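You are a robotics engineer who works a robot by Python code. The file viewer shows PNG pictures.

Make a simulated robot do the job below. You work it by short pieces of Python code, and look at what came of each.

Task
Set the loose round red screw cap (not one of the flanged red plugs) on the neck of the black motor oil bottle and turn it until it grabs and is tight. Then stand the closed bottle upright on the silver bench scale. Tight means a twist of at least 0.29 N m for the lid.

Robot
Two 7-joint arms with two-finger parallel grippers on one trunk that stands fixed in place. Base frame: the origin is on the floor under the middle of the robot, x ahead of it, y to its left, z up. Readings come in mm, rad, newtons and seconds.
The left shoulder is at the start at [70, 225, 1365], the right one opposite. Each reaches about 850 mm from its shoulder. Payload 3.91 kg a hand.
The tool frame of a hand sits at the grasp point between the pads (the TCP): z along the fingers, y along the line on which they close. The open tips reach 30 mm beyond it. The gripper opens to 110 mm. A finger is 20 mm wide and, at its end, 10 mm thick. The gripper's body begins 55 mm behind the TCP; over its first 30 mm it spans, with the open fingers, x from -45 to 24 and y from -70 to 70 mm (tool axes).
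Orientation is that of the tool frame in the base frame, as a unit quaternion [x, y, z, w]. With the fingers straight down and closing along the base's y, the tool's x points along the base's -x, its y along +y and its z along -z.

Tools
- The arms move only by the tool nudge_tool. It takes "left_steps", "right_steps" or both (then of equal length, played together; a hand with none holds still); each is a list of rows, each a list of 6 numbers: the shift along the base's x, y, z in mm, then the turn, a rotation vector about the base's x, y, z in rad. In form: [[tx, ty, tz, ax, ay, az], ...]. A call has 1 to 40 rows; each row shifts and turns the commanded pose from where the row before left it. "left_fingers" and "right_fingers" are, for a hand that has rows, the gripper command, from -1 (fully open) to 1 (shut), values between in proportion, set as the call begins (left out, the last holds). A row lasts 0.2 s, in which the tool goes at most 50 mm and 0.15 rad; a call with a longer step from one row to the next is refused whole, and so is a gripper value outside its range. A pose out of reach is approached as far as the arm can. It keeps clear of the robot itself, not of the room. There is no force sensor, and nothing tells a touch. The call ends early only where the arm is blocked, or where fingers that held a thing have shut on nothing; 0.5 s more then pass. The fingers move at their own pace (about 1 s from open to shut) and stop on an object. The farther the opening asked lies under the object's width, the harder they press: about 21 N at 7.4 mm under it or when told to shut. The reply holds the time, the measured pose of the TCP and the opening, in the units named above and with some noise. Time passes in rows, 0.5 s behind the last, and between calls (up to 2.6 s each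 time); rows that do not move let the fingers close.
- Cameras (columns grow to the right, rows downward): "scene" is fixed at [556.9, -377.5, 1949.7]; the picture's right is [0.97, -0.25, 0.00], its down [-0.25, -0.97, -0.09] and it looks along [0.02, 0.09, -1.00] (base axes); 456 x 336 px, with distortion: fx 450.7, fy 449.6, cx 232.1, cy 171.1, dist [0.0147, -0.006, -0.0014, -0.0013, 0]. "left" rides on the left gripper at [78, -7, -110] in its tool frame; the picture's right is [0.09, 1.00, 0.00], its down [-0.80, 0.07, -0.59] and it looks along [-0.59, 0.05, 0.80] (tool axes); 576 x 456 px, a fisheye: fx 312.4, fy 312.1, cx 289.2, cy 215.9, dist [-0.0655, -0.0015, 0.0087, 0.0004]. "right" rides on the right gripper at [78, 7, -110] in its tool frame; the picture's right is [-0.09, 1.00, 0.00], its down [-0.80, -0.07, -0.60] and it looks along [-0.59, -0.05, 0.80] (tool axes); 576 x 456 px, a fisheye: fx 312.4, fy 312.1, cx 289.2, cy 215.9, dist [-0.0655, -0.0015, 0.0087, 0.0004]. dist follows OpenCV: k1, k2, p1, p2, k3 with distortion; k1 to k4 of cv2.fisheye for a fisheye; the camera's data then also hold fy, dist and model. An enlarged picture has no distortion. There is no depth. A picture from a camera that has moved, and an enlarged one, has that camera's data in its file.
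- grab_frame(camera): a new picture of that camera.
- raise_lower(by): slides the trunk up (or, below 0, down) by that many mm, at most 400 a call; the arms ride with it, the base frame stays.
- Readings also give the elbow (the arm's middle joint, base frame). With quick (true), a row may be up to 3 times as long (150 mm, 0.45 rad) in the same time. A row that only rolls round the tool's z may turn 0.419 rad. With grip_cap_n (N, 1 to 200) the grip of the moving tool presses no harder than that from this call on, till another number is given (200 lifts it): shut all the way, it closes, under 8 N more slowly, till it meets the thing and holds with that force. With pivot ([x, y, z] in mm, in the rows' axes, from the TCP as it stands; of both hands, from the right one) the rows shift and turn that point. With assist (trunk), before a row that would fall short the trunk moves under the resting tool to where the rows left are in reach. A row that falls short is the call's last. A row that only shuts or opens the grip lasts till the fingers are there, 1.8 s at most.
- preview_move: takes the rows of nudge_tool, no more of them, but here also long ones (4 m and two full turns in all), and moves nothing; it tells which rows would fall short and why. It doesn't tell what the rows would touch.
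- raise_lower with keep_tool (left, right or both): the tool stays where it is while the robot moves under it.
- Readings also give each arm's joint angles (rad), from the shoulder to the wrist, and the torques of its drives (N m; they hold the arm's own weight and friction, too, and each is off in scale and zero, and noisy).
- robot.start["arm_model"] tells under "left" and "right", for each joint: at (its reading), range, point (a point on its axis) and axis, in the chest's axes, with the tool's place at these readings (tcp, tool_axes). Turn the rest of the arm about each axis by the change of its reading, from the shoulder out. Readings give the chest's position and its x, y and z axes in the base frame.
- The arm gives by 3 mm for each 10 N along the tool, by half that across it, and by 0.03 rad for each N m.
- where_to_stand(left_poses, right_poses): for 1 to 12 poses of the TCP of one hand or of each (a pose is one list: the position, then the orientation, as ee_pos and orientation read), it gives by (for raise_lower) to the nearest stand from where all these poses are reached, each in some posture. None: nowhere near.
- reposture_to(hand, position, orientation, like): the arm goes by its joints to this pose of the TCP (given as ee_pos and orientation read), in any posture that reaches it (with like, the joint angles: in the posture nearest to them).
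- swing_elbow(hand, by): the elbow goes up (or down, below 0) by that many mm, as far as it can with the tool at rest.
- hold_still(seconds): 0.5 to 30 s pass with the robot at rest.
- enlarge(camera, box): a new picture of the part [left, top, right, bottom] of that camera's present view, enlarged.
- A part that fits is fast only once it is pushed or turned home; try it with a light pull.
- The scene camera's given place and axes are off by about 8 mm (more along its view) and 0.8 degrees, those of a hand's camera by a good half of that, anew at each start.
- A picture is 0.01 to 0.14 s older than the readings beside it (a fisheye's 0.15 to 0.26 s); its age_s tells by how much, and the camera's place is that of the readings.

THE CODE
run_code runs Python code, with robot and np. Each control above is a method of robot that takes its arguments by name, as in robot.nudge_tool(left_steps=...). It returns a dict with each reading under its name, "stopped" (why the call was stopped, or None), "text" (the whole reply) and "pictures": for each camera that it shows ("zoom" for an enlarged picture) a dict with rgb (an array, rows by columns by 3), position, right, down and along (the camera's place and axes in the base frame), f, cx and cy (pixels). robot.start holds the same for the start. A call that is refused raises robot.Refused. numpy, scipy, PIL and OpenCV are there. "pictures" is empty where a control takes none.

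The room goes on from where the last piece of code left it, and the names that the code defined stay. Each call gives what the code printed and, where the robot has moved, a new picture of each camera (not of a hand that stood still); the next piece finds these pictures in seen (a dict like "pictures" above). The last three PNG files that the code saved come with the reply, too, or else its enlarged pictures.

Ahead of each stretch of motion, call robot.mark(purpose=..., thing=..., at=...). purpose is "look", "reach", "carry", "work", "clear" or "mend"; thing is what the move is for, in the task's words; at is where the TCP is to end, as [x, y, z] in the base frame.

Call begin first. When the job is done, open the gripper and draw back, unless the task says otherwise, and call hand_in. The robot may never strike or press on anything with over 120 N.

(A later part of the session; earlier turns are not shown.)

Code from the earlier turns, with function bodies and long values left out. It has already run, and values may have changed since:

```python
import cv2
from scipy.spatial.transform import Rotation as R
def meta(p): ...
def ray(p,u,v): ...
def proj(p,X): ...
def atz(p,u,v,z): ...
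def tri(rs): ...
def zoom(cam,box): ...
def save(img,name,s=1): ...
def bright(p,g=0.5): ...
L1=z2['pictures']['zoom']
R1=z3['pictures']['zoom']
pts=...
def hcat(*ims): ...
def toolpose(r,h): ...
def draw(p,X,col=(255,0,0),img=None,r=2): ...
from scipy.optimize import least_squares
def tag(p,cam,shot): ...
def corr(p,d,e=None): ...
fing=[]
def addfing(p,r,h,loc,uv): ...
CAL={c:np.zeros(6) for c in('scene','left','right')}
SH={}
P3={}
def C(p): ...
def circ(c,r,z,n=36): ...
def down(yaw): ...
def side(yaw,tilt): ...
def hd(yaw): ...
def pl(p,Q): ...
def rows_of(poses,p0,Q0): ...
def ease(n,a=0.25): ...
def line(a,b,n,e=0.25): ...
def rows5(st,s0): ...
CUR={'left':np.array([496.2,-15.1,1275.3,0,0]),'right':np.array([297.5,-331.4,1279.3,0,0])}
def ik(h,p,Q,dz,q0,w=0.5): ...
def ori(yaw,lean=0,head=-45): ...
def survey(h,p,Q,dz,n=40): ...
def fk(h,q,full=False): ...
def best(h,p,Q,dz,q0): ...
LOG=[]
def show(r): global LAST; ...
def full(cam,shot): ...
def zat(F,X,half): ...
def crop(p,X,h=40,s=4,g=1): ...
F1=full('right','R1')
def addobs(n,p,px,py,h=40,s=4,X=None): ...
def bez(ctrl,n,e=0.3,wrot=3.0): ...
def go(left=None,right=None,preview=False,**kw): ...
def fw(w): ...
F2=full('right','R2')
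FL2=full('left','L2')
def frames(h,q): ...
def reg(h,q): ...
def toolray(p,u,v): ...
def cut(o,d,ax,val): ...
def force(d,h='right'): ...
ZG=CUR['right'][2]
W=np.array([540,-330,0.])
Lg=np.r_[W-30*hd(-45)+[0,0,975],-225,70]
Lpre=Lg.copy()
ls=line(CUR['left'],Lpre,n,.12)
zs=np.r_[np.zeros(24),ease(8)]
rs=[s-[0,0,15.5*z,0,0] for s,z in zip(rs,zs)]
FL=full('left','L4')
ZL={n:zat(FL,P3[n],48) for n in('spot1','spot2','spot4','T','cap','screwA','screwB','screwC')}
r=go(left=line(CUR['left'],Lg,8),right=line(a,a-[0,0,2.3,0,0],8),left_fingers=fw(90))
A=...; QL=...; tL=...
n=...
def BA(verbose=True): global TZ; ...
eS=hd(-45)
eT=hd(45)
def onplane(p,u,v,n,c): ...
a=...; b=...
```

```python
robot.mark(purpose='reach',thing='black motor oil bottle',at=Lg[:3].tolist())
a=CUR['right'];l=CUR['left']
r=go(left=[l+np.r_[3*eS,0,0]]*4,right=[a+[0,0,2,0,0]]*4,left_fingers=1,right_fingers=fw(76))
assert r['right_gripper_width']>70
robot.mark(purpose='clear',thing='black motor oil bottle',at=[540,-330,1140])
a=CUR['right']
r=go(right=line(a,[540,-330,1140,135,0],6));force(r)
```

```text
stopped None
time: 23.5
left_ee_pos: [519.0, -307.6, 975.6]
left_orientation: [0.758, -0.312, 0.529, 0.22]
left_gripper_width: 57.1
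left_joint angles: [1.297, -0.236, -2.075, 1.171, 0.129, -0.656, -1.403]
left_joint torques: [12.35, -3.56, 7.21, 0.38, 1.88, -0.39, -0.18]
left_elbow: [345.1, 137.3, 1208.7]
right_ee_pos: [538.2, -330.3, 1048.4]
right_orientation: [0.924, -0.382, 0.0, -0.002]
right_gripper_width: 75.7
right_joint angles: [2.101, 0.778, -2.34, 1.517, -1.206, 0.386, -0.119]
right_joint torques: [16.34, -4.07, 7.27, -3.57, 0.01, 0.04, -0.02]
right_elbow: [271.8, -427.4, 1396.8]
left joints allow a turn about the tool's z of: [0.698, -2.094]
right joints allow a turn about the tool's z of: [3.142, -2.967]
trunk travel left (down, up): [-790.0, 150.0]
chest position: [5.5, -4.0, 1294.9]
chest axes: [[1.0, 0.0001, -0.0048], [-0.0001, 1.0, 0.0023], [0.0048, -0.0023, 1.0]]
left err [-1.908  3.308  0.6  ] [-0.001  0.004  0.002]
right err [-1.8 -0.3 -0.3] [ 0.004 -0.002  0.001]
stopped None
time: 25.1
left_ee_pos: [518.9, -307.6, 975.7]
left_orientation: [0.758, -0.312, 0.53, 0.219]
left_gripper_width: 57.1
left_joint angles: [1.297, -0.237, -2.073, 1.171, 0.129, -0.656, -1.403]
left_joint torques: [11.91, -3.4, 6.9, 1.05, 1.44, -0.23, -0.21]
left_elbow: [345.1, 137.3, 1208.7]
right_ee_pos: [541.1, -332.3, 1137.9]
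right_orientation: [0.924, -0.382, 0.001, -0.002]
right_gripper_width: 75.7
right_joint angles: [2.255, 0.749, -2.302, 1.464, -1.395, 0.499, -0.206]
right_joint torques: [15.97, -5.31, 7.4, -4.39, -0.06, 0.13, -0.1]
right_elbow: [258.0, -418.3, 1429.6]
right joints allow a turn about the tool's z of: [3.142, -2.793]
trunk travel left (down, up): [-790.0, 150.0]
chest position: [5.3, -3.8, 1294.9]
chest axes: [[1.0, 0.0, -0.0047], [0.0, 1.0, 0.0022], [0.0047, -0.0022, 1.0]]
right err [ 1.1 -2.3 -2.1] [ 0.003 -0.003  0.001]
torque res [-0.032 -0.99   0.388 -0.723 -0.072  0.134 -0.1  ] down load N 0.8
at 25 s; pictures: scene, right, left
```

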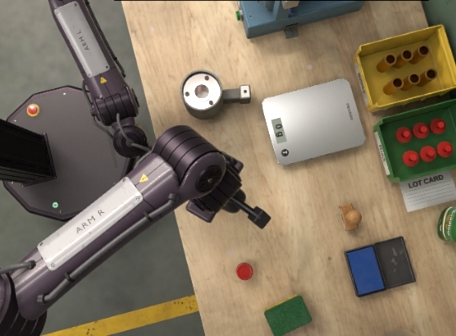

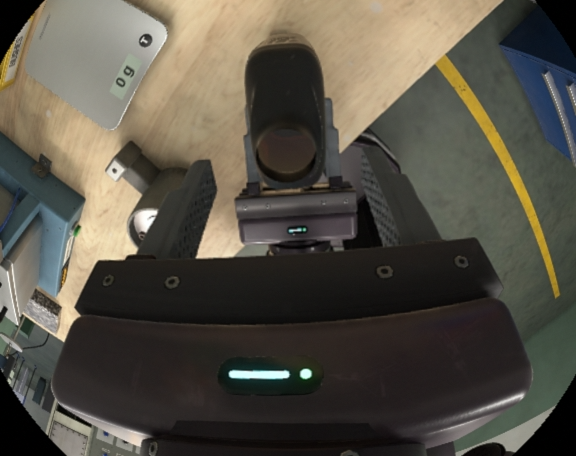

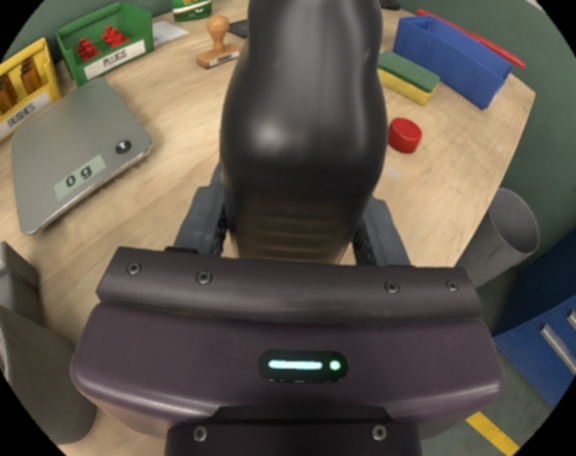

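```python
from scipy.ndimage import map_coordinates,gaussian_filter
MOUNT={'left':np.array([78,-7,-110.]),'right':np.array([78,7,-110.])}
def avgpos(p,r):
    t,Q=toolpose(r,p['cam']);p['position']=(np.array(p['position'])+t+Q.apply(MOUNT[p['cam']]))/2;return p
def fitcirc(pc,c,rad,z,rng_=3.0,angs=None,fixr=False,img=None):
    im=gaussian_filter((pc['rgb']/255.)**.5,(1,1,0)) if img is None else img
    c=np.array(c[:2],float);a=np.linspace(0,2*np.pi,120,endpoint=False) if angs is None else angs
    for it,w in enumerate((rng_,rng_/2,.7)):
        rr=rad+np.linspace(-w,w,61);E=[]
        for t in a:
            X=np.stack([c[0]+rr*np.cos(t),c[1]+rr*np.sin(t),np.full(61,z)],1);uv=proj(pc,X)
            v=np.stack([map_coordinates(im[...,k],[uv[:,1],uv[:,0]],order=1,mode='nearest') for k in range(im.shape[2])],1)
            g=np.linalg.norm(np.gradient(v,axis=0),axis=1);E.append(X[g.argmax(),:2])
        E=np.array(E)
        o=least_squares(lambda x:np.r_[np.linalg.norm(E-x[:2],axis=1)-(rad if fixr else x[2])],np.r_[c,rad],loss='cauchy',f_scale=.15)
        c=o.x[:2];rad=rad if fixr else o.x[2]
    return np.r_[c,z],rad,(np.abs(o.fun)<.2).mean()
F3=avgpos(full('right','R6'),LAST)
N0=np.array([539,-330,P3['neck'][2]])
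ZN=avgpos(zat(F3,N0,48),LAST)
c,rad,inl=fitcirc(C(ZN),N0,17.1,N0[2]);print(c,rad,inl)
save(draw(C(ZN),circ(c,rad,c[2]),(0,255,0),img=bright(ZN,.45),r=1),'b.png',1.5)
pts['neck2']=[(ZN,*proj(C(ZN),c)[0])];N2=c
Z={n:avgpos(zat(F3,P3[n],48),LAST) for n in('T','hole','spot3','screwC')}
save(hcat(*[crop(Z[n],P3[n],53,3) for n in Z]),'a.png')
```

```text
[ 539.723 -329.407 1089.645] 17.047909039196092 0.9583333333333334
at 25 s; pictures: b.png, a.png
```

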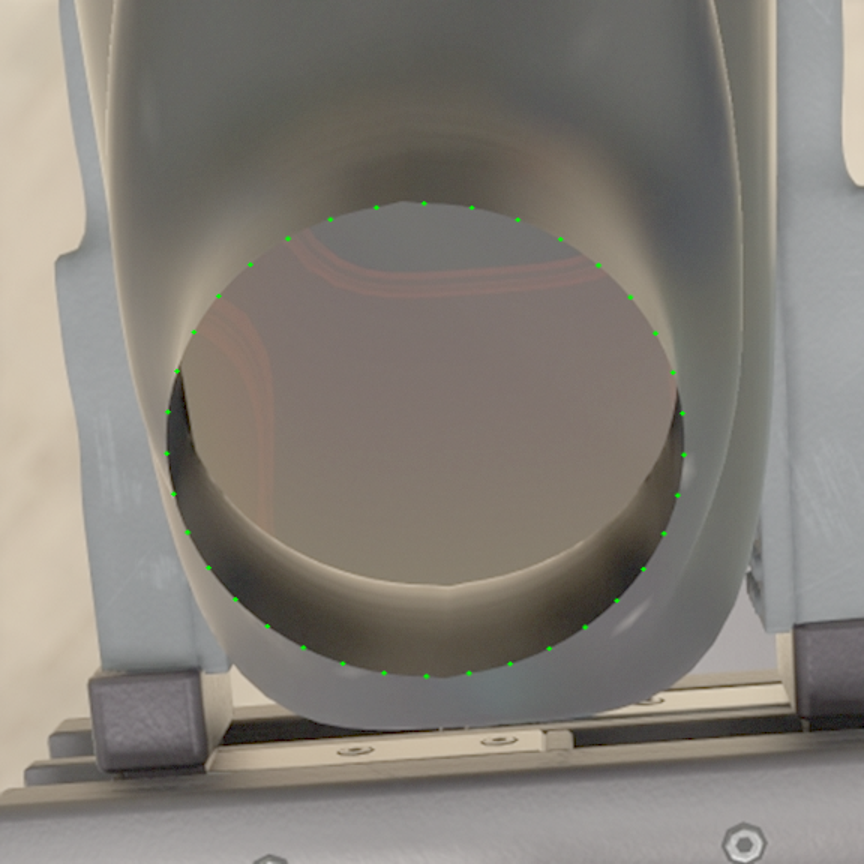

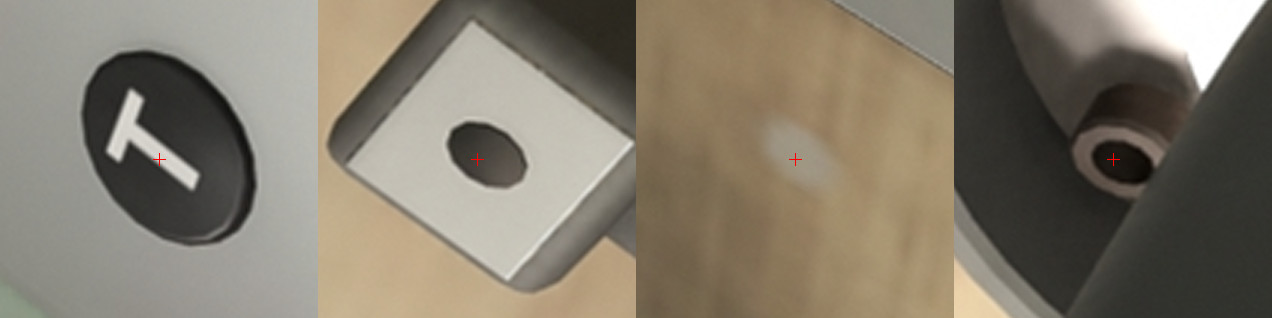

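```python
for n,x,y in[('T',162,148),('hole',487-318,154),('spot3',799-636,155),('screwC',1121-954,163)]: addobs(n,Z[n],x,y,53,3)
cap=P3['cap'];a=CUR['right']
path=bez([a,np.r_[cap[0],cap[1]+30,1140,215,0],np.r_[cap[:2],1130,255,0],np.r_[cap[:2],1060,262,0],np.r_[cap[:2],955,262,0]],24,.2,4)
print(np.array(path).round());print(max(np.linalg.norm(r[3:]) for r in rows5(path,a)))
robot.mark(purpose='reach',thing='round red screw cap',at=[549,-518,914])
r=go(right=path,right_fingers=fw(62))
```

```text
[[ 540. -332. 1140.  136.    0.]
 [ 540. -336. 1140.  138.    0.]
 [ 541. -344. 1140.  142.    0.]
 [ 541. -354. 1140.  148.    0.]
 [ 542. -368. 1140.  155.    0.]
 [ 543. -382. 1139.  162.    0.]
 [ 544. -396. 1139.  170.    0.]
 [ 544. -409. 1138.  178.    0.]
 [ 545. -422. 1137.  185.    0.]
 [ 546. -435. 1135.  193.    0.]
 [ 546. -447. 1133.  201.    0.]
 [ 547. -458. 1130.  209.    0.]
 [ 547. -470. 1127.  217.    0.]
 [ 548. -480. 1121.  225.    0.]
 [ 548. -490. 1114.  232.    0.]
 [ 549. -499. 1104.  240.    0.]
 [ 549. -507. 1089.  247.    0.]
 [ 549. -513. 1068.  254.    0.]
 [ 549. -516. 1041.  258.    0.]
 [ 549. -518. 1011.  261.    0.]
 [ 549. -518.  986.  262.    0.]
 [ 549. -518.  969.  262.    0.]
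 [ 549. -518.  959.  262.    0.]
 [ 549. -518.  955.  262.    0.]]
0.13723041191922236
stopped None
time: 30.1
left_ee_pos: [518.6, -307.4, 975.7]
left_orientation: [0.758, -0.312, 0.529, 0.22]
left_gripper_width: 57.1
left_joint angles: [1.3, -0.232, -2.072, 1.18, 0.126, -0.66, -1.403]
left_joint torques: [11.91, -3.79, 7.26, -0.25, 1.66, -0.26, -0.22]
left_elbow: [345.0, 138.0, 1207.7]
right_ee_pos: [547.4, -517.1, 955.9]
right_orientation: [0.755, 0.656, 0.001, 0.0]
right_gripper_width: 62.5
right_joint angles: [1.773, 0.871, -2.347, 0.958, -1.105, 0.45, -2.852]
right_joint torques: [17.1, -2.71, 5.36, -3.8, 0.12, 0.04, -0.09]
right_elbow: [272.7, -445.4, 1322.8]
right joints allow a turn about the tool's z of: [6.109, -0.175]
trunk travel left (down, up): [-790.0, 150.0]
chest position: [5.4, -3.2, 1293.8]
chest axes: [[1.0, 0.0, -0.0048], [0.0, 1.0, 0.0028], [0.0048, -0.0028, 1.0]]
right err [-1.742  0.908  0.9  ] [ 0.001 -0.002 -0.   ]
at 30 s; pictures: scene, right
```

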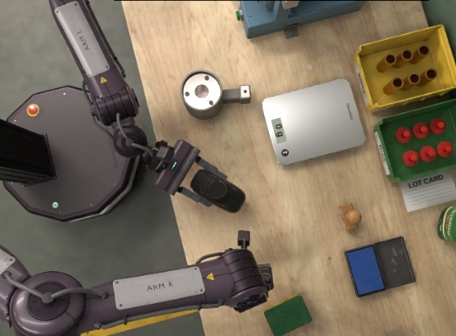

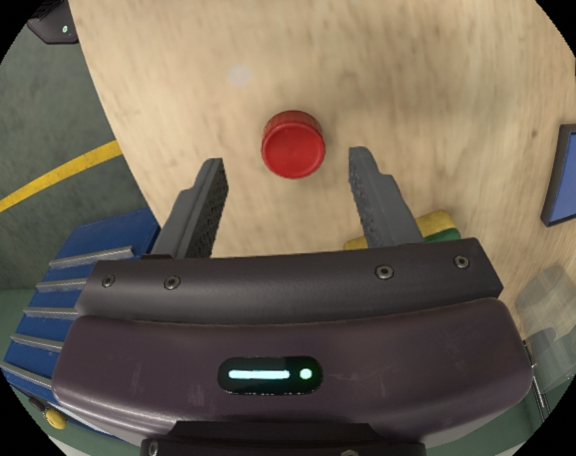

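```python
F4=avgpos(full('right','R7'),LAST);FL=avgpos(full('left','L7'),LAST);FS=full('scene','S')
ZC=avgpos(zat(F4,cap,48),LAST);ZS=avgpos(zat(F4,P3['spot1'],48),LAST)
LC=avgpos(zat(FL,cap+[0,0,10],55),LAST);LT=avgpos(zat(FL,P3['T'],48),LAST)
SN=zat(FS,N2,38)
tR,QR=toolpose(LAST,'right');w=LAST['right_gripper_width']/2
tips=tR+QR.apply([[x,y,30] for x in(-10,10) for y in(-w,w)])
X=np.concatenate([circ(cap,18.8,cap[2]),circ(cap,18.8,TZ),tips,[P3['spot1']]])
save(hcat(draw(C(ZC),X,(0,255,0),r=1),draw(C(LC),X,(0,255,0),r=1)),'a.png',1.5)
ZF=avgpos(tag(zoom('right',[200,110,380,220]),'right','R7'),LAST)
save(hcat(draw(C(ZF),X,(0,255,0),r=1),draw(C(SN),circ(N2,17.05,N2[2]),(0,255,0),img=bright(SN,.5),r=1)),'b.png',1.5)
save(hcat(crop(ZS,P3['spot1'],160,1),crop(LT,P3['T'],80,2)),'c.png')
```

```text
at 30 s; pictures: a.png, b.png, c.png
```

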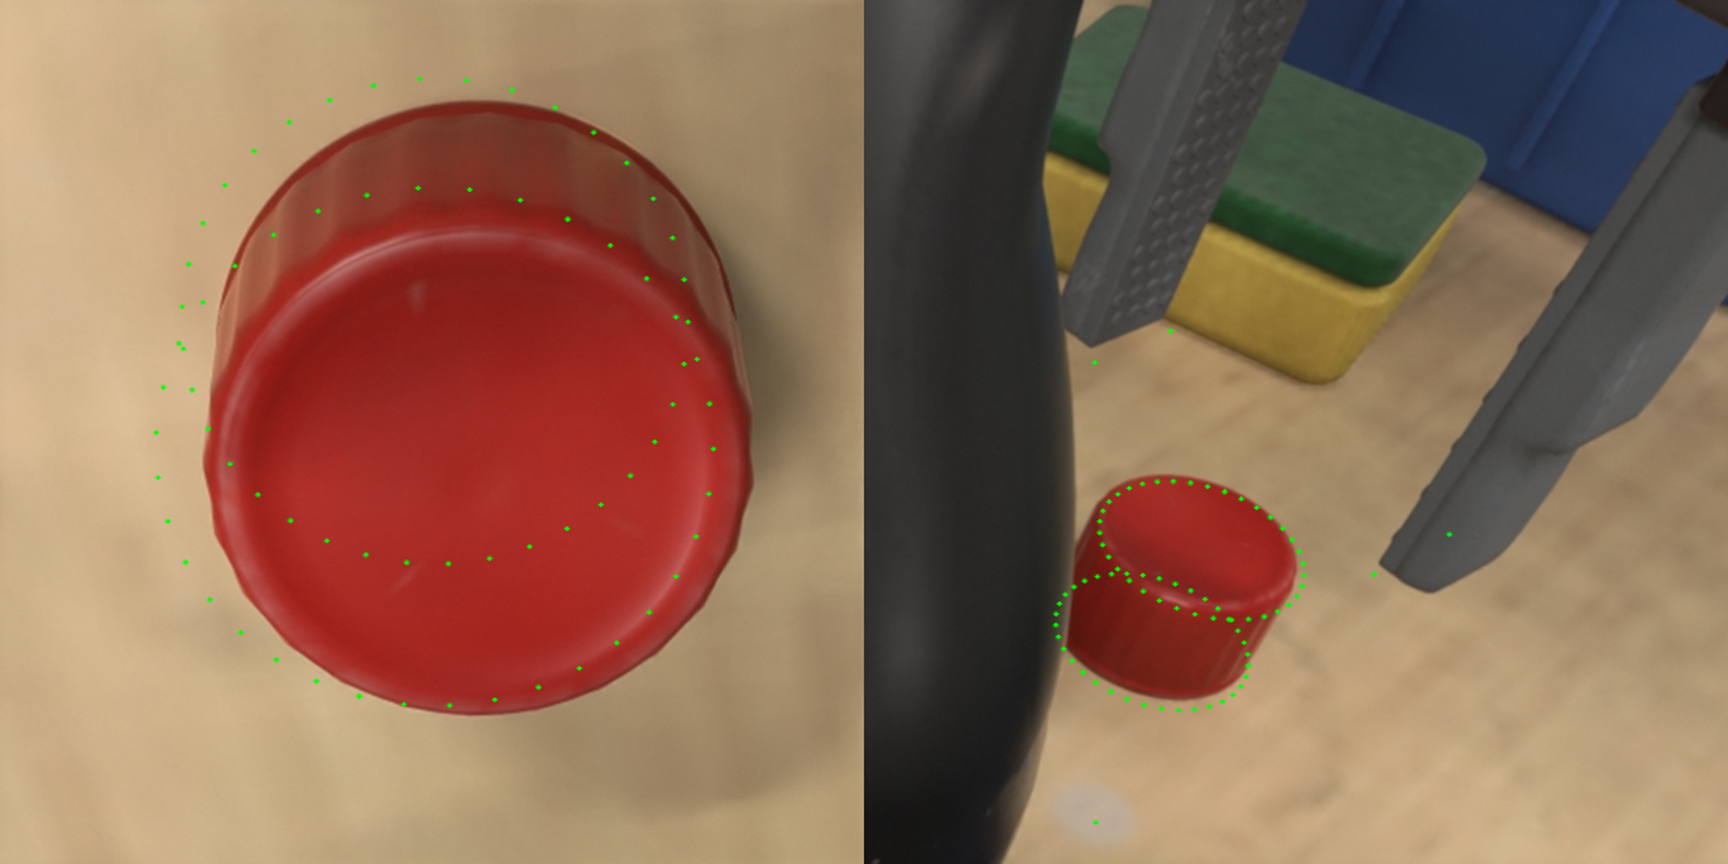

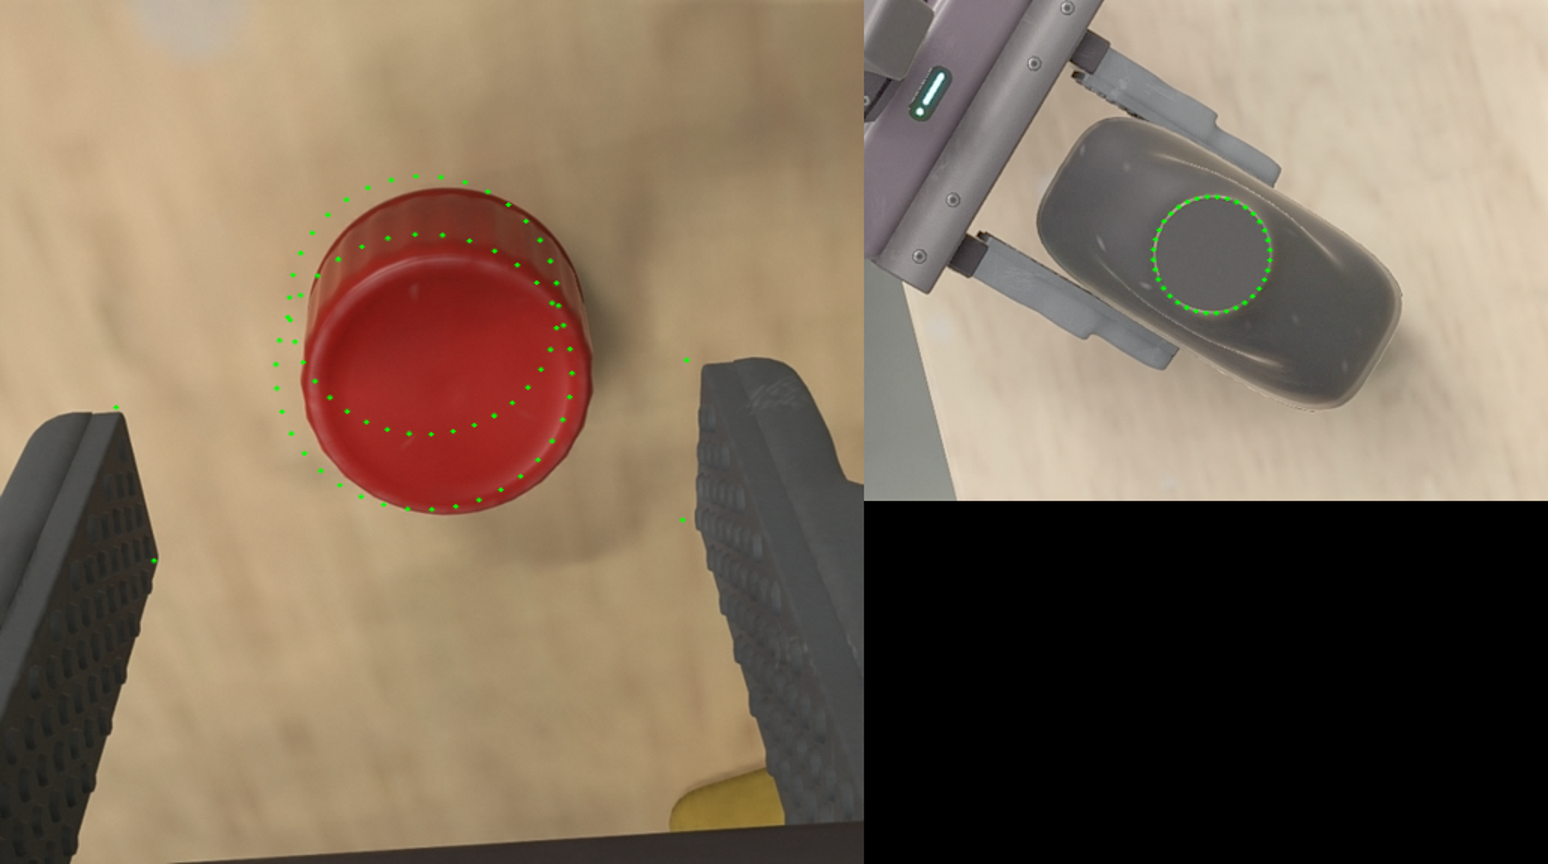

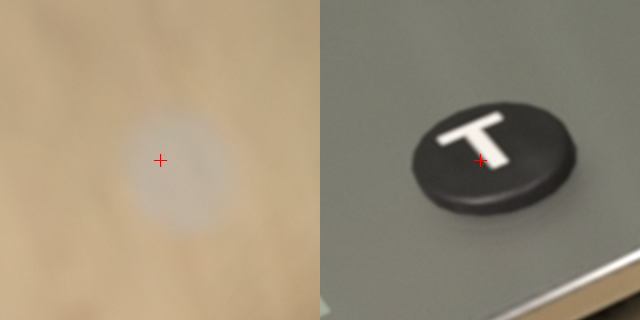

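```python
def axes_in_tool(p,r):
    t,Q=toolpose(r,p['cam']);return Q.inv().as_matrix()@np.stack([p['right'],p['down'],p['along']],1)
TA={'right':[axes_in_tool(R1,robot.start),axes_in_tool(F1,LOG[0]),axes_in_tool(F2,LOG[1]),axes_in_tool(F4,LAST),axes_in_tool(F3,LOG[-2])],'left':[axes_in_tool(L1,robot.start),axes_in_tool(FL2,LOG[1]),axes_in_tool(FL,LAST)]}
print(np.std(TA['right'],0))
TA={h:R.from_matrix(np.array(v)).mean().as_matrix() for h,v in TA.items()}
def toolcam(p):
    q=dict(p);q['position']=MOUNT[p['cam']];q['right'],q['down'],q['along']=TA[p['cam']].T;return q
def TC(p): return corr(toolcam(p),CAL[p['cam']])
I=R.identity()
fing=[(toolcam(p),np.zeros(3),I,l,uv) for p,t,Q,l,uv in fing]
for l,uv in[([10,-w,30],(122,412)),([-10,-w,30],(158,560)),([10,w,30],(702,364)),([-10,w,30],(696,521))]: fing.append((toolcam(ZF),np.zeros(3),I,np.array(l,float),np.array(uv)/1.5))
addobs('spot1',ZS,180,170,160,1);addobs('T',LT,492-320,152,80,2)
pts['spot1'].append((LC,(1094-864)/1.5,815/1.5))
# cap: centre of the top circle (radius 17.3) and of the bottom rim
pts['cap']+=[(ZC,478/1.5,467/1.5),(LC,(1199-864)/1.5,541/1.5)]
pts['tipA']=[(ZF,122/1.5,412/1.5),(LC,(1379-864)/1.5,564/1.5)]
pts['tipB']=[(ZF,702/1.5,364/1.5),(LC,(1094-864)/1.5,347/1.5)]
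pts['tipC']=[(ZF,696/1.5,521/1.5),(LC,(1165-864)/1.5,319/1.5)]
cS,rS,inl=fitcirc(C(SN),N2,17.05,N2[2],2);print(cS,rS,inl);pts['neck2'].append((SN,*proj(C(SN),cS)[0]))
BA()
print([QR.inv().apply(P3[n]-tR) for n in('tipA','tipB','tipC','cap')],[P3[n][2] for n in('tipA','tipB','tipC')])
cap=P3['cap']
up=np.radians(82)+np.linspace(-1.2,1.2,50)
print('bottom',fitcirc(C(ZC),cap,18.5,TZ+.3,2,up),'top',fitcirc(C(ZC),cap,18.3,cap[2]-2,2,up+np.pi))
zt=np.mean([P3[n][2] for n in('tipA','tipB','tipC')])+30
up=np.linspace(-1.2,1.2,50)
cb=fitcirc(TC(ZC),[0,4],18.5,zt-TZ-.3,3,up);ct=fitcirc(TC(ZC),[0,4],18.3,zt-cap[2]+2,3,up+np.pi);print('tool',cb,ct)
X=np.concatenate([circ(cap,17.3,cap[2]),circ(cap,18.5,TZ)])
save(hcat(draw(C(ZC),X,(0,255,0),r=1),draw(C(LC),X,(0,255,0),r=1)),'a.png',1.5)
```

```text
[[0.001 0.001 0.001]
 [0.    0.002 0.   ]
 [0.001 0.001 0.001]]
[ 539.626 -329.752 1089.645] 17.15422485648162 0.5416666666666666
cost 57.89165624643604 dof 132 max 2.246567064864084
{'scene': array([ 0.647, -3.801, -8.803, -0.005,  0.002,  0.008]), 'left': array([-1.189, -0.794, -6.293, -0.   , -0.001,  0.   ]), 'right': array([ 1.377,  1.604,  2.348, -0.013, -0.002,  0.   ])} [877.818  -0.305   0.139  -0.328] [1.045 0.304 0.328 0.723]
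{'L0': array([-0.096,  0.012,  0.158, -0.001, -0.   ,  0.001]), 'L2': array([-0.233, -0.258, -0.267,  0.   ,  0.   ,  0.   ]), 'L4': array([ 0.396, -0.128, -0.552,  0.   ,  0.   ,  0.   ]), 'L7': array([-0.453,  0.552,  0.194,  0.001, -0.001, -0.   ]), 'R0': array([ 0.177,  0.22 ,  0.413,  0.001, -0.001, -0.   ]), 'R1': array([ 0.88 ,  0.991, -0.106, -0.001, -0.001,  0.002]), 'R2': array([-0.584, -1.088,  0.033,  0.001,  0.001, -0.001]), 'R6': array([-0.116, -0.222, -0.451, -0.   , -0.   , -0.   ]), 'R7': array([-0.019, -0.186,  0.498, -0.001,  0.001, -0.   ])}
T [ 715.69  -275.819  897.219] [0.716 0.581 1.093]
cap [ 550.557 -520.142  899.499] [0.568 0.756 1.148]
neck [ 606.99  -415.784 1088.15 ] [0.517 0.493 0.875]
neck2 [ 541.16  -330.034 1090.059] [0.758 0.839 2.355]
[array([  9.461, -31.764,  30.391]), array([ 9.512, 32.13 , 29.975]), array([-10.61 ,  32.286,  30.872]), array([-2.656,  3.477, 56.402])] [np.float64(925.4817572002427), np.float64(925.981568184994), np.float64(925.0544969480623)]
bottom (array([ 550.463, -521.509,  878.118]), np.float64(19.781808755912678), np.float64(1.0)) top (array([ 550.372, -521.932,  897.499]), np.float64(18.90072576328314), np.float64(1.0))
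tool (array([-3.966,  3.352, 77.388]), np.float64(19.72156107215322), np.float64(1.0)) (array([-3.948,  3.337, 58.007]), np.float64(19.05838673470032), np.float64(0.96))
at 30 s; pictures: a.png
```

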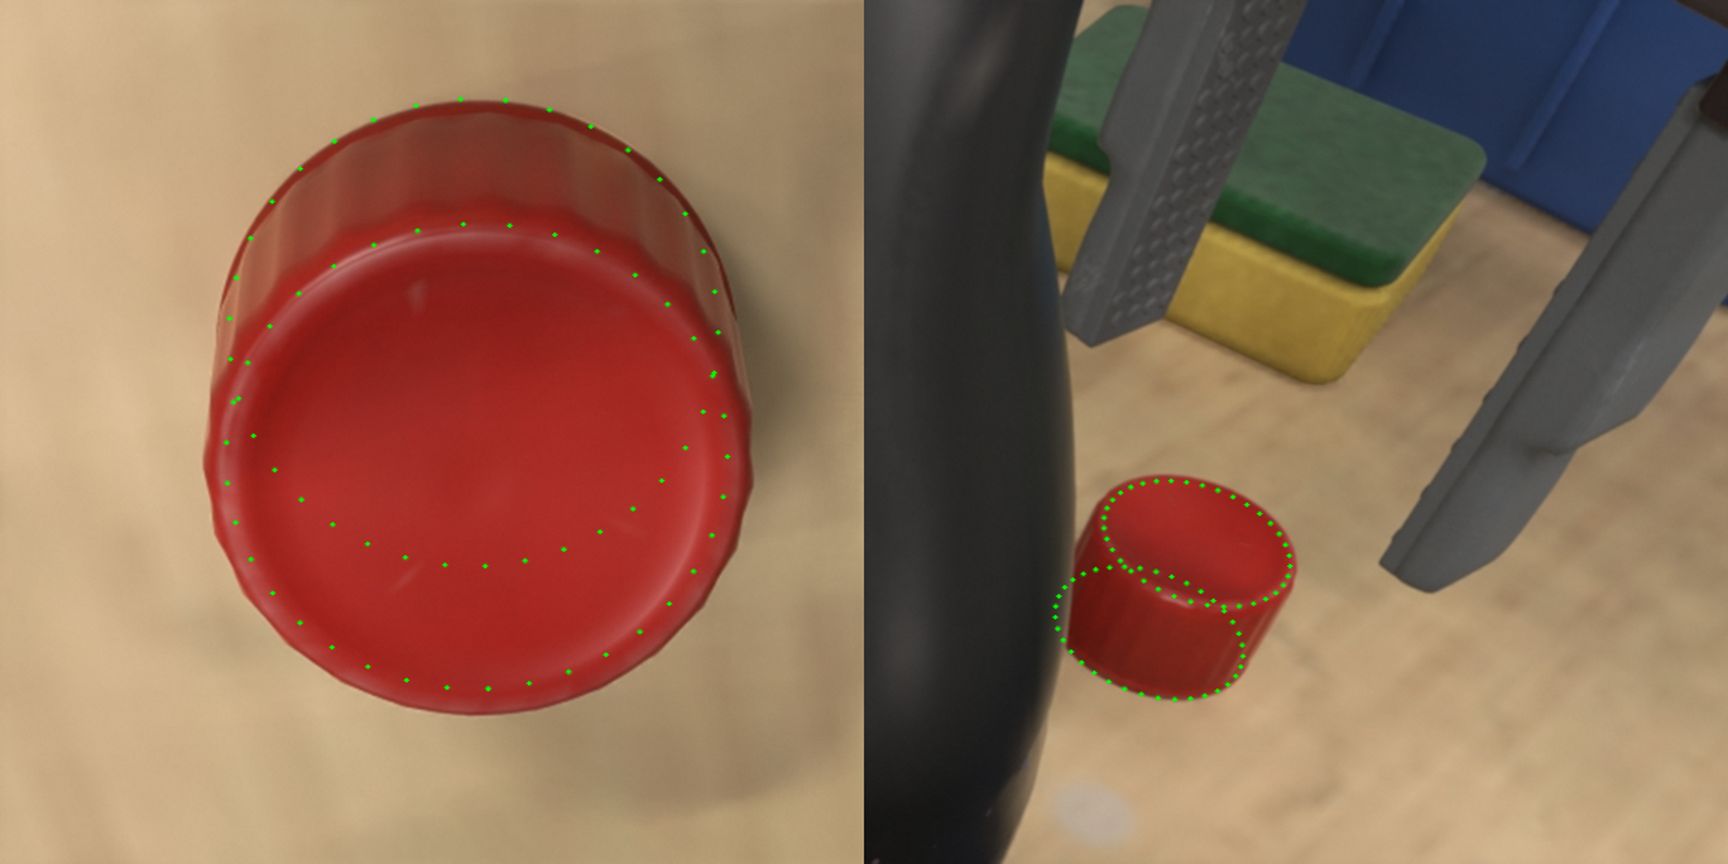

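```python
d=QR.apply([-3.5,3.35,0]);d[2]=-42.5
a=CUR['right'];b=a+np.r_[d,0,0]
robot.mark(purpose='reach',thing='round red screw cap',at=(tR+d).tolist())
r=go(right=bez([a,np.r_[b[:2],a[2]-15,a[3:]],b],6),right_fingers=fw(52));force(r)
tR,QR=toolpose(r,'right');w=r['right_gripper_width']/2
ZC=avgpos(tag(zoom('right',[220,120,360,250]),'right','R8'),r);LC=avgpos(zat(FL,cap+[0,0,10],55),r)
tp=np.array([[x,y,30] for x in(-10,10) for y in(-w,w)])
zb=tR[2]-TZ
cb=fitcirc(TC(ZC),[0,0],19.3,zb-.3,3,up);ct=fitcirc(TC(ZC),[0,0],19,zb-19.7,3,up+np.pi);print('tool',cb,ct)
X=np.concatenate([circ([0,0],19.3,zb),circ([0,0],19,zb-19.7),tp])
save(hcat(draw(TC(ZC),X,(0,255,0),r=1),draw(C(LC),tR+QR.apply(tp),(0,255,0),r=1)),'a.png',1.5)
```

```text
stopped None
time: 31.7
left_ee_pos: [518.6, -307.4, 975.7]
left_orientation: [0.758, -0.312, 0.529, 0.22]
left_gripper_width: 57.1
left_joint angles: [1.3, -0.232, -2.072, 1.18, 0.126, -0.658, -1.403]
left_joint torques: [12.19, -3.9, 7.23, 0.0, 1.79, -0.43, -0.18]
left_elbow: [345.0, 138.0, 1207.7]
right_ee_pos: [550.5, -521.9, 912.2]
right_orientation: [0.755, 0.656, 0.001, -0.001]
right_gripper_width: 52.6
right_joint angles: [1.637, 0.815, -2.342, 0.841, -1.011, 0.494, -2.847]
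right_joint torques: [17.44, -0.44, 4.68, -3.96, 0.03, -0.01, -0.04]
right_elbow: [285.9, -431.7, 1294.4]
right joints allow a turn about the tool's z of: [6.283, -0.175]
trunk travel left (down, up): [-790.0, 150.0]
chest position: [5.4, -3.2, 1293.8]
chest axes: [[1.0, 0.0, -0.0047], [0.0, 1.0, 0.0028], [0.0047, -0.0028, 1.0]]
right err [-1.471  0.042 -0.3  ] [ 0.003 -0.    -0.   ]
torque res [ 0.204  0.363  0.351 -0.047  0.018 -0.009 -0.04 ] down load N 0.5
tool (array([ 1.222, -1.471, 34.082]), np.float64(19.801413263118924), np.float64(1.0)) (array([ 0.362, -1.561, 14.682]), np.float64(18.858588624840767), np.float64(1.0))
at 32 s; pictures: scene, right, a.png
```

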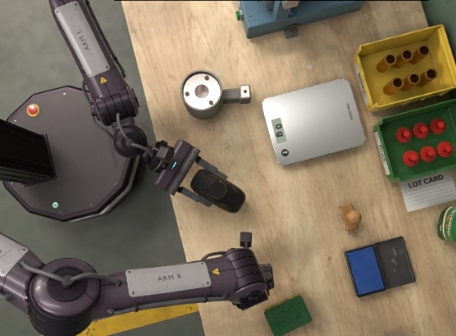

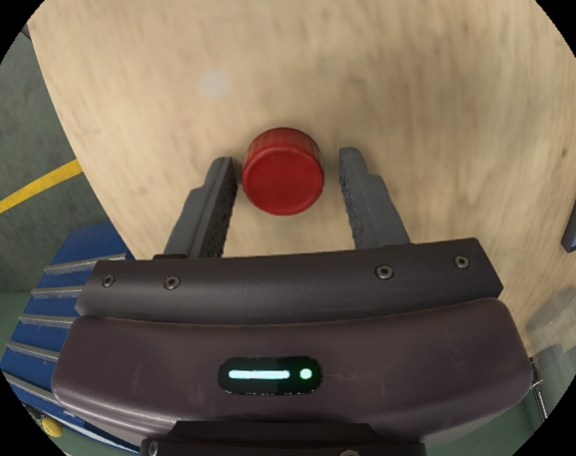

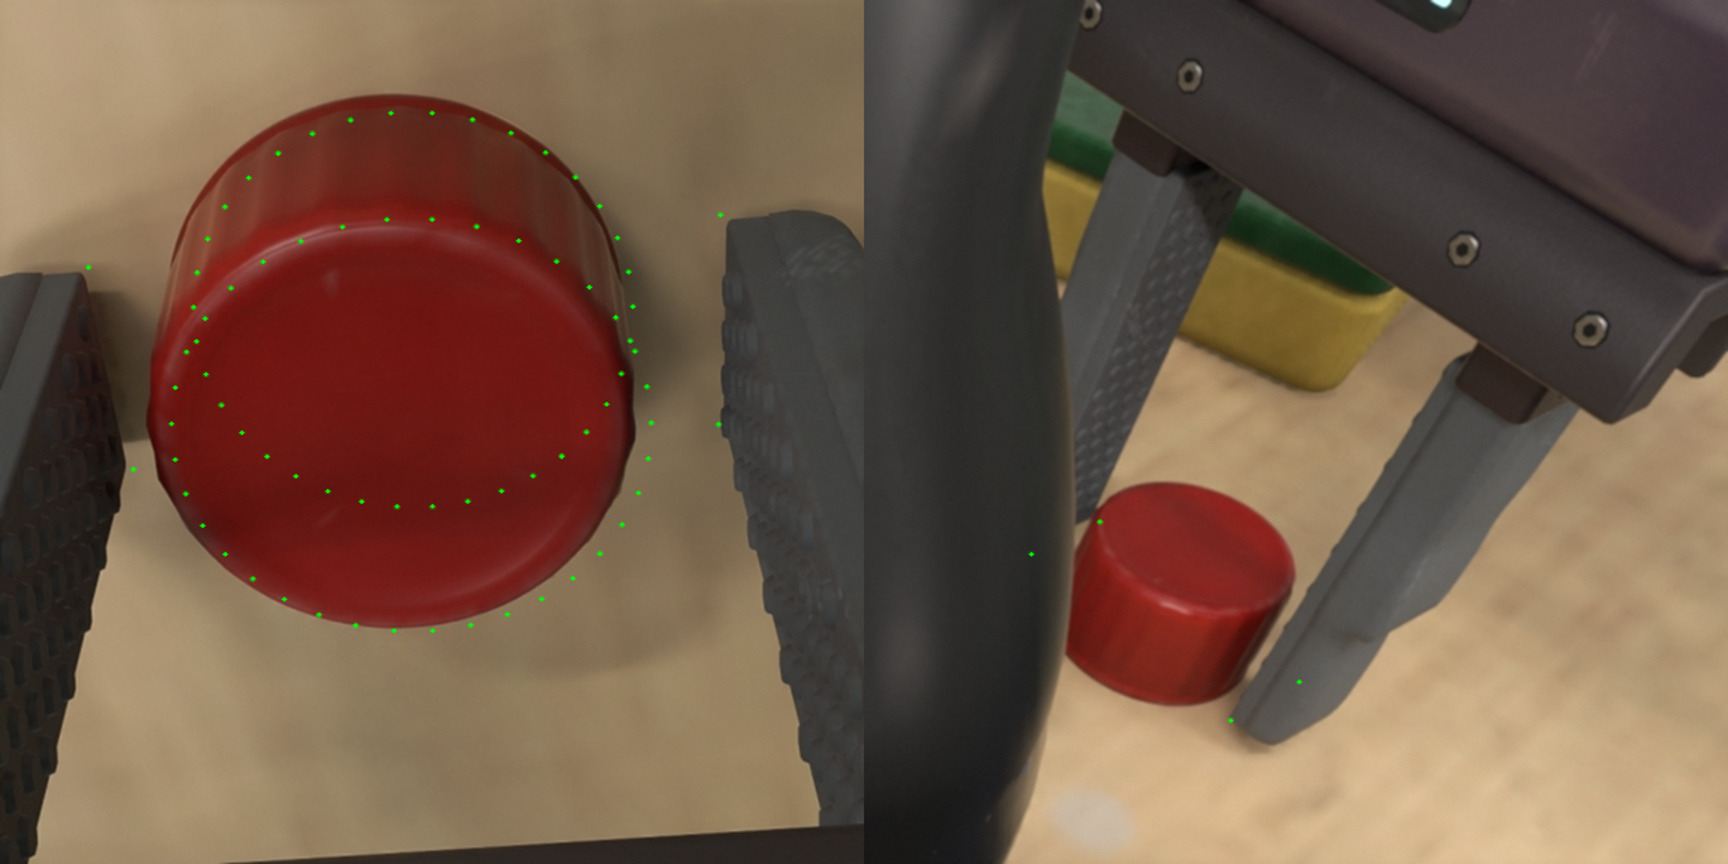

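```python
d=QR.apply([.6,-1.2,0]);d[2]=0
r=go(right=[CUR['right']+np.r_[d,0,0]]*4,right_fingers=1)
tR,QR=toolpose(r,'right');w=r['right_gripper_width']/2
def capview(name=None):
    Zc=tag(zoom('right',[220,120,360,250]),'right','x')
    cb=fitcirc(TC(Zc),[0,0],19.5,zb-.3,3,up);ct=fitcirc(TC(Zc),[0,0],18.9,zb-19.7,3,up+np.pi);print('cap in tool',cb,ct)
    if name: save(draw(TC(Zc),np.concatenate([circ([0,0],19.5,zb),circ([0,0],18.9,zb-19.7)]),(0,255,0),img=bright(Zc,.6),r=1),name,1.4)
    return Zc
ZC0=capview('a.png')
```

```text
stopped None
time: 32.8
left_ee_pos: [518.6, -307.4, 975.7]
left_orientation: [0.758, -0.312, 0.529, 0.22]
left_gripper_width: 57.1
left_joint angles: [1.3, -0.232, -2.072, 1.178, 0.126, -0.658, -1.403]
left_joint torques: [12.5, -3.08, 6.52, -0.2, 1.97, -0.34, -0.17]
left_elbow: [345.0, 138.0, 1207.7]
right_ee_pos: [550.5, -520.0, 913.6]
right_orientation: [0.754, 0.657, 0.001, -0.002]
right_gripper_width: 38.5
right_joint angles: [1.642, 0.819, -2.342, 0.853, -1.014, 0.487, -2.845]
right_joint torques: [16.47, -0.83, 4.44, -3.88, -0.04, 0.08, -0.04]
right_elbow: [289.0, -433.5, 1294.4]
right joints allow a turn about the tool's z of: [6.283, -0.175]
trunk travel left (down, up): [-790.0, 150.0]
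chest position: [5.3, -3.1, 1293.9]
chest axes: [[1.0, 0.0, -0.0046], [0.0, 1.0, 0.0027], [0.0046, -0.0027, 1.0]]
right err [-0.366  1.18   1.1  ] [0.004 0.001 0.002]
cap in tool (array([ 0.553, -0.083, 34.082]), np.float64(19.760896269321936), np.float64(1.0)) (array([-0.28 , -0.169, 14.682]), np.float64(18.85135899387558), np.float64(0.98))
at 33 s; pictures: scene, right, a.png
```

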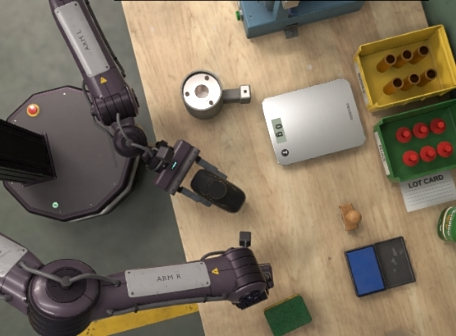

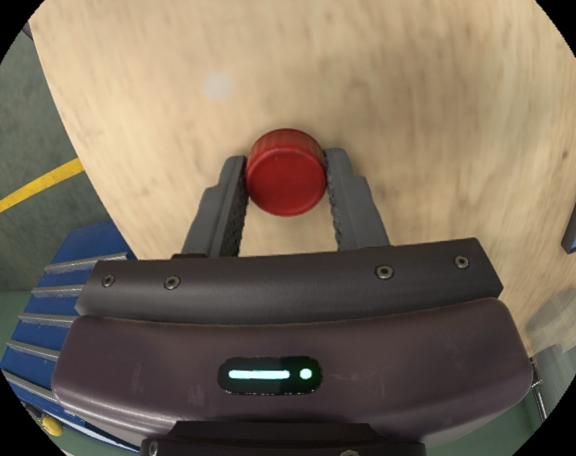

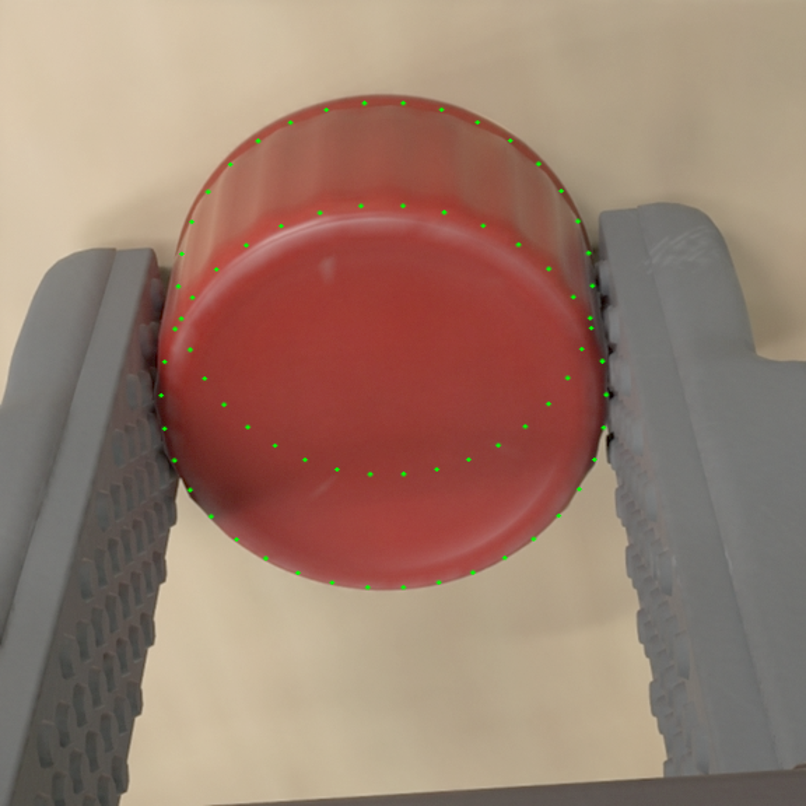

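```python
N2=np.array([540.8,-330.0,1088.3])
a=CUR['right'];H=np.r_[N2[:2]+[-.3,1],1148,286,0]
path=bez([a,a+[0,0,150,0,0],np.r_[a[:2],1165,268,0],np.r_[544,-420,1150,278,0],H],16,.25)
print(np.array(path).round())
robot.mark(purpose='carry',thing='round red screw cap',at=[541,-330,1104])
r=go(right=path);force(r)
tR,QR=toolpose(r,'right')
ZC1=capview()
ZN=avgpos(tag(zoom('right',[235,95,335,195]),'right','R9'),r)
Nt=QR.inv().apply(N2-tR);print(Nt)
save(draw(TC(ZN),circ(Nt,17.15,Nt[2]),(0,255,0),img=bright(ZN,.45),r=1),'a.png',1.6)
```

```text
[[ 551. -521.  917.  262.    0.]
 [ 551. -521.  929.  262.    0.]
 [ 551. -521.  949.  262.    0.]
 [ 551. -521.  977.  262.    0.]
 [ 551. -519. 1009.  263.    0.]
 [ 551. -516. 1041.  264.    0.]
 [ 550. -509. 1072.  266.    0.]
 [ 549. -497. 1101.  268.    0.]
 [ 548. -478. 1125.  271.    0.]
 [ 547. -451. 1140.  274.    0.]
 [ 545. -422. 1147.  277.    0.]
 [ 543. -391. 1149.  280.    0.]
 [ 542. -364. 1149.  283.    0.]
 [ 541. -345. 1148.  285.    0.]
 [ 541. -333. 1148.  286.    0.]
 [ 540. -329. 1148.  286.    0.]]
stopped None
time: 36.4
left_ee_pos: [518.6, -307.4, 975.6]
left_orientation: [0.758, -0.312, 0.529, 0.219]
left_gripper_width: 57.1
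left_joint angles: [1.299, -0.236, -2.073, 1.173, 0.127, -0.658, -1.403]
left_joint torques: [12.33, -3.23, 6.94, 0.29, 1.69, -0.5, -0.29]
left_elbow: [342.4, 137.7, 1206.9]
right_ee_pos: [538.5, -327.7, 1148.1]
right_orientation: [0.603, 0.798, 0.0, -0.001]
right_gripper_width: 38.4
right_joint angles: [2.32, 0.709, -2.384, 1.485, -1.351, 0.562, -2.808]
right_joint torques: [15.62, -4.52, 7.06, -4.4, 0.11, 0.05, -0.06]
right_elbow: [253.6, -409.5, 1446.6]
right joints allow a turn about the tool's z of: [5.76, -0.175]
trunk travel left (down, up): [-790.0, 150.0]
chest position: [5.8, -2.0, 1296.1]
chest axes: [[1.0, 0.0, -0.0046], [0.0, 1.0, 0.0021], [0.0046, -0.0021, 1.0]]
right err [-2.   1.3  0.1] [ 0.001  0.002 -0.003]
torque res [-0.22  -0.115  0.347 -0.302  0.105  0.053 -0.06 ] down load N 0.1
cap in tool (array([ 0.711,  0.045, 34.082]), np.float64(19.809425086222813), np.float64(1.0)) (array([-0.257, -0.154, 14.682]), np.float64(18.81712470795023), np.float64(1.0))
[-2.936  1.657 59.793]
at 36 s; pictures: scene, right, a.png
```

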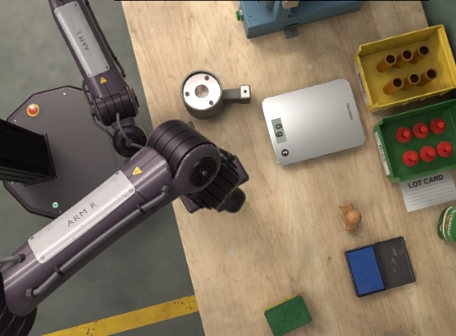

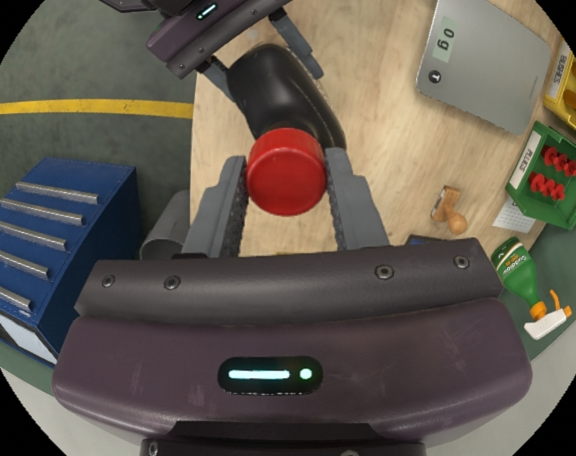

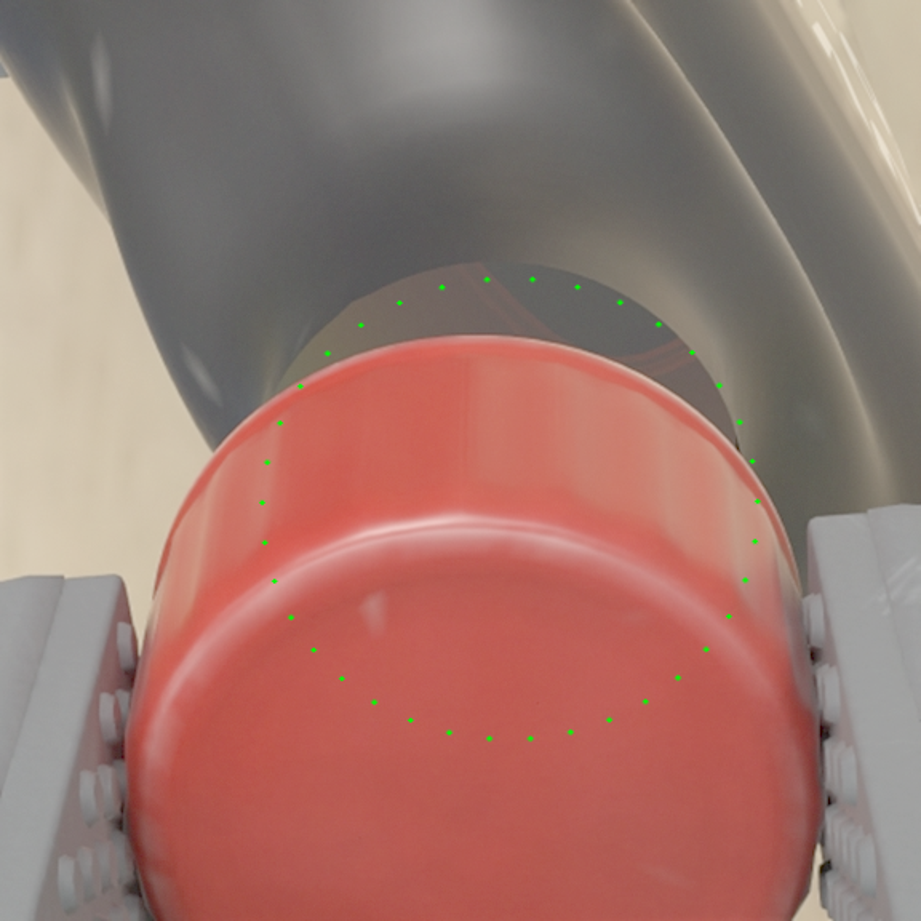

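```python
arc=np.linspace(-.7,.95,50)
for z in(58.5,59.8,61): print(fitcirc(TC(ZN),[-1.6,.7],17.15,z,1,arc,fixr=True),fitcirc(TC(ZN),[-1.6,.7],17.15,z,1,arc))
def fkpos(d,h='right'):
    t,Mx=fk(h,d[h+'_joint angles']);return np.array(d['chest position'])+np.array(d['chest axes']).T@t
for d in LOG[-8:]: print(fkpos(d),d['right_ee_pos'])
print(ZN['position']-QR.apply(MOUNT['right']))
a=CUR['right'];dn=a-[0,0,44,0,0]
st=line(a,dn,5)+[dn-[0,0,0,20*k,0] for k in range(1,17)]
go(right=st,preview=True)
```

```text
(array([-1.308,  0.864, 58.5  ]), 17.15, np.float64(0.98)) (array([-1.122,  0.895, 58.5  ]), np.float64(16.97939631685692), np.float64(0.98))
(array([-1.755,  0.832, 59.8  ]), 17.15, np.float64(0.98)) (array([-1.72 ,  0.834, 59.8  ]), np.float64(17.1163083426745), np.float64(0.98))
(array([-2.17 ,  0.803, 61.   ]), 17.15, np.float64(1.0)) (array([-2.248,  0.786, 61.   ]), np.float64(17.220351605083014), np.float64(0.98))
[ 537.234 -327.378 1052.74 ] [541.4, -328.5, 1051.1]
[ 535.629 -327.897 1052.934] [539.2, -329.3, 1050.2]
[ 534.447 -328.266 1050.596] [538.2, -330.3, 1048.4]
[ 536.46  -330.521 1141.066] [541.1, -332.3, 1137.9]
[ 543.429 -514.74   957.831] [547.4, -517.1, 955.9]
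[ 547.147 -520.325  914.634] [550.5, -521.9, 912.2]
[ 545.887 -519.066  915.185] [550.5, -520.0, 913.6]
[ 534.841 -324.199 1151.267] [538.5, -327.7, 1148.1]
[ 539.295 -327.657 1147.792]
PREVIEW: every row is in reach
at 36 s; pictures: scene
```

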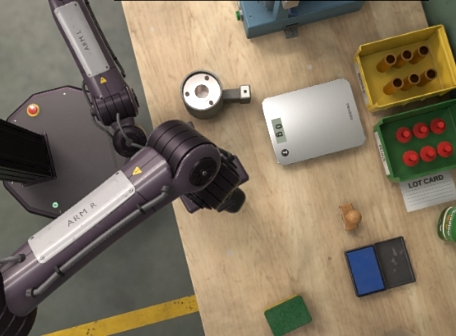

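```python
REF=tag(zoom('right',[200,10,360,170]),'right','R9')
Nt=np.array([-1.72,.84,59.8]);tT=N2-QR.apply(Nt);QT=QR
def worldcam(p,t,Q):
    q=TC(p);q['position']=t+Q.apply(q['position'])
    for k in('right','down','along'):q[k]=Q.apply(q[k])
    return q
SP=[]
for a_,b_ in[((100,65),(1100,244)),((200,372),(1110,285))]:
    X,e=tri([ray(worldcam(ZN,tT,QT),a_[0]/1.6,a_[1]/1.6),ray(C(SN),(b_[0]-864)/1.5,b_[1]/1.5)]);print(X,e)
    SP.append(atz(worldcam(ZN,tT,QT),a_[0]/1.6,a_[1]/1.6,X[2]))
d=QR.apply([-1.8,.95,0]);d[2]=-20.5;print(d,tT)
a=CUR['right'];b=a+np.r_[d,0,0]
r=go(right=line(a,b,4));force(r)
def locate(r,name='a.png'):
    t,Q=toolpose(r,'right');Zc=tag(zoom('right',[200,10,360,170]),'right','x')
    g=np.linspace(-6,6,97);gx,gy=np.meshgrid(g,g);tiles=[]
    def ortho(pc,X):
        uv=proj(pc,np.stack([X[0]+gx.ravel(),X[1]+gy.ravel(),np.full(gx.size,X[2])],1))
        im=map_coordinates((pc['rgb'].mean(2)/255)**.5,[uv[:,1],uv[:,0]],order=1).reshape(gx.shape);return (gaussian_filter(im,1.5)-gaussian_filter(im,12)).astype(np.float32)
    for X in SP:
        A_=ortho(worldcam(REF,tT,QT),X);B_=ortho(worldcam(Zc,t,Q),X)
        m=cv2.matchTemplate(B_,A_[26:-26,26:-26],cv2.TM_CCOEFF_NORMED);j,i=np.unravel_index(m.argmax(),m.shape)
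        print('tcp - neck',t[:2]-(np.array([i,j])-26)/8-N2[:2],'score %.2f'%m.max())
    print('reading - neck',t-N2,'fk',fkpos(r)-np.array([534.841,-324.199,1151.267])+tT-N2)
    save(hcat(bright(REF,.45),draw(worldcam(Zc,t,Q),np.concatenate([circ(N2,17.15,N2[2]),SP]),(0,255,0),img=bright(Zc,.45),r=1)),name,1.4)
    return Zc
Zc=locate(r)
```

```text
[ 507.964 -316.422 1052.942] [0.18233225464782138, 0.18233225464769617]
[ 514.057 -330.316 1074.163] [4.889922577252711, 4.889922577252636]
[  1.405  -1.472 -20.5  ] [ 539.618 -328.647 1148.104]
stopped None
time: 37.4
left_ee_pos: [518.6, -307.4, 975.7]
left_orientation: [0.758, -0.312, 0.529, 0.22]
left_gripper_width: 57.1
left_joint angles: [1.295, -0.239, -2.072, 1.161, 0.124, -0.649, -1.401]
left_joint torques: [12.24, -4.71, 7.37, 0.75, 2.14, -0.41, -0.18]
left_elbow: [345.5, 136.3, 1209.0]
right_ee_pos: [540.8, -327.2, 1136.5]
right_orientation: [0.603, 0.798, 0.0, 0.001]
right_gripper_width: 38.4
right_joint angles: [2.29, 0.712, -2.384, 1.477, -1.326, 0.545, -2.803]
right_joint torques: [8.37, -3.4, 2.26, -2.94, 0.57, -0.65, -0.18]
right_elbow: [255.2, -414.4, 1440.6]
right joints allow a turn about the tool's z of: [5.76, -0.175]
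trunk travel left (down, up): [-790.0, 150.0]
chest position: [3.9, -2.3, 1295.9]
chest axes: [[1.0, 0.0, -0.0028], [0.0, 1.0, 0.0013], [0.0028, -0.0013, 1.0]]
right err [-1.105  3.272  9.   ] [-0.001 -0.002 -0.003]
torque res [-7.664  0.912 -4.482  1.072  0.562 -0.647 -0.18 ] down load N -15.9
tcp - neck [0.125 2.175] score 0.99
tcp - neck [0.25  1.425] score 0.97
reading - neck [ 0.   2.8 48.2] fk [ 1.011 -0.639 47.985]
at 37 s; pictures: scene, right, a.png
```

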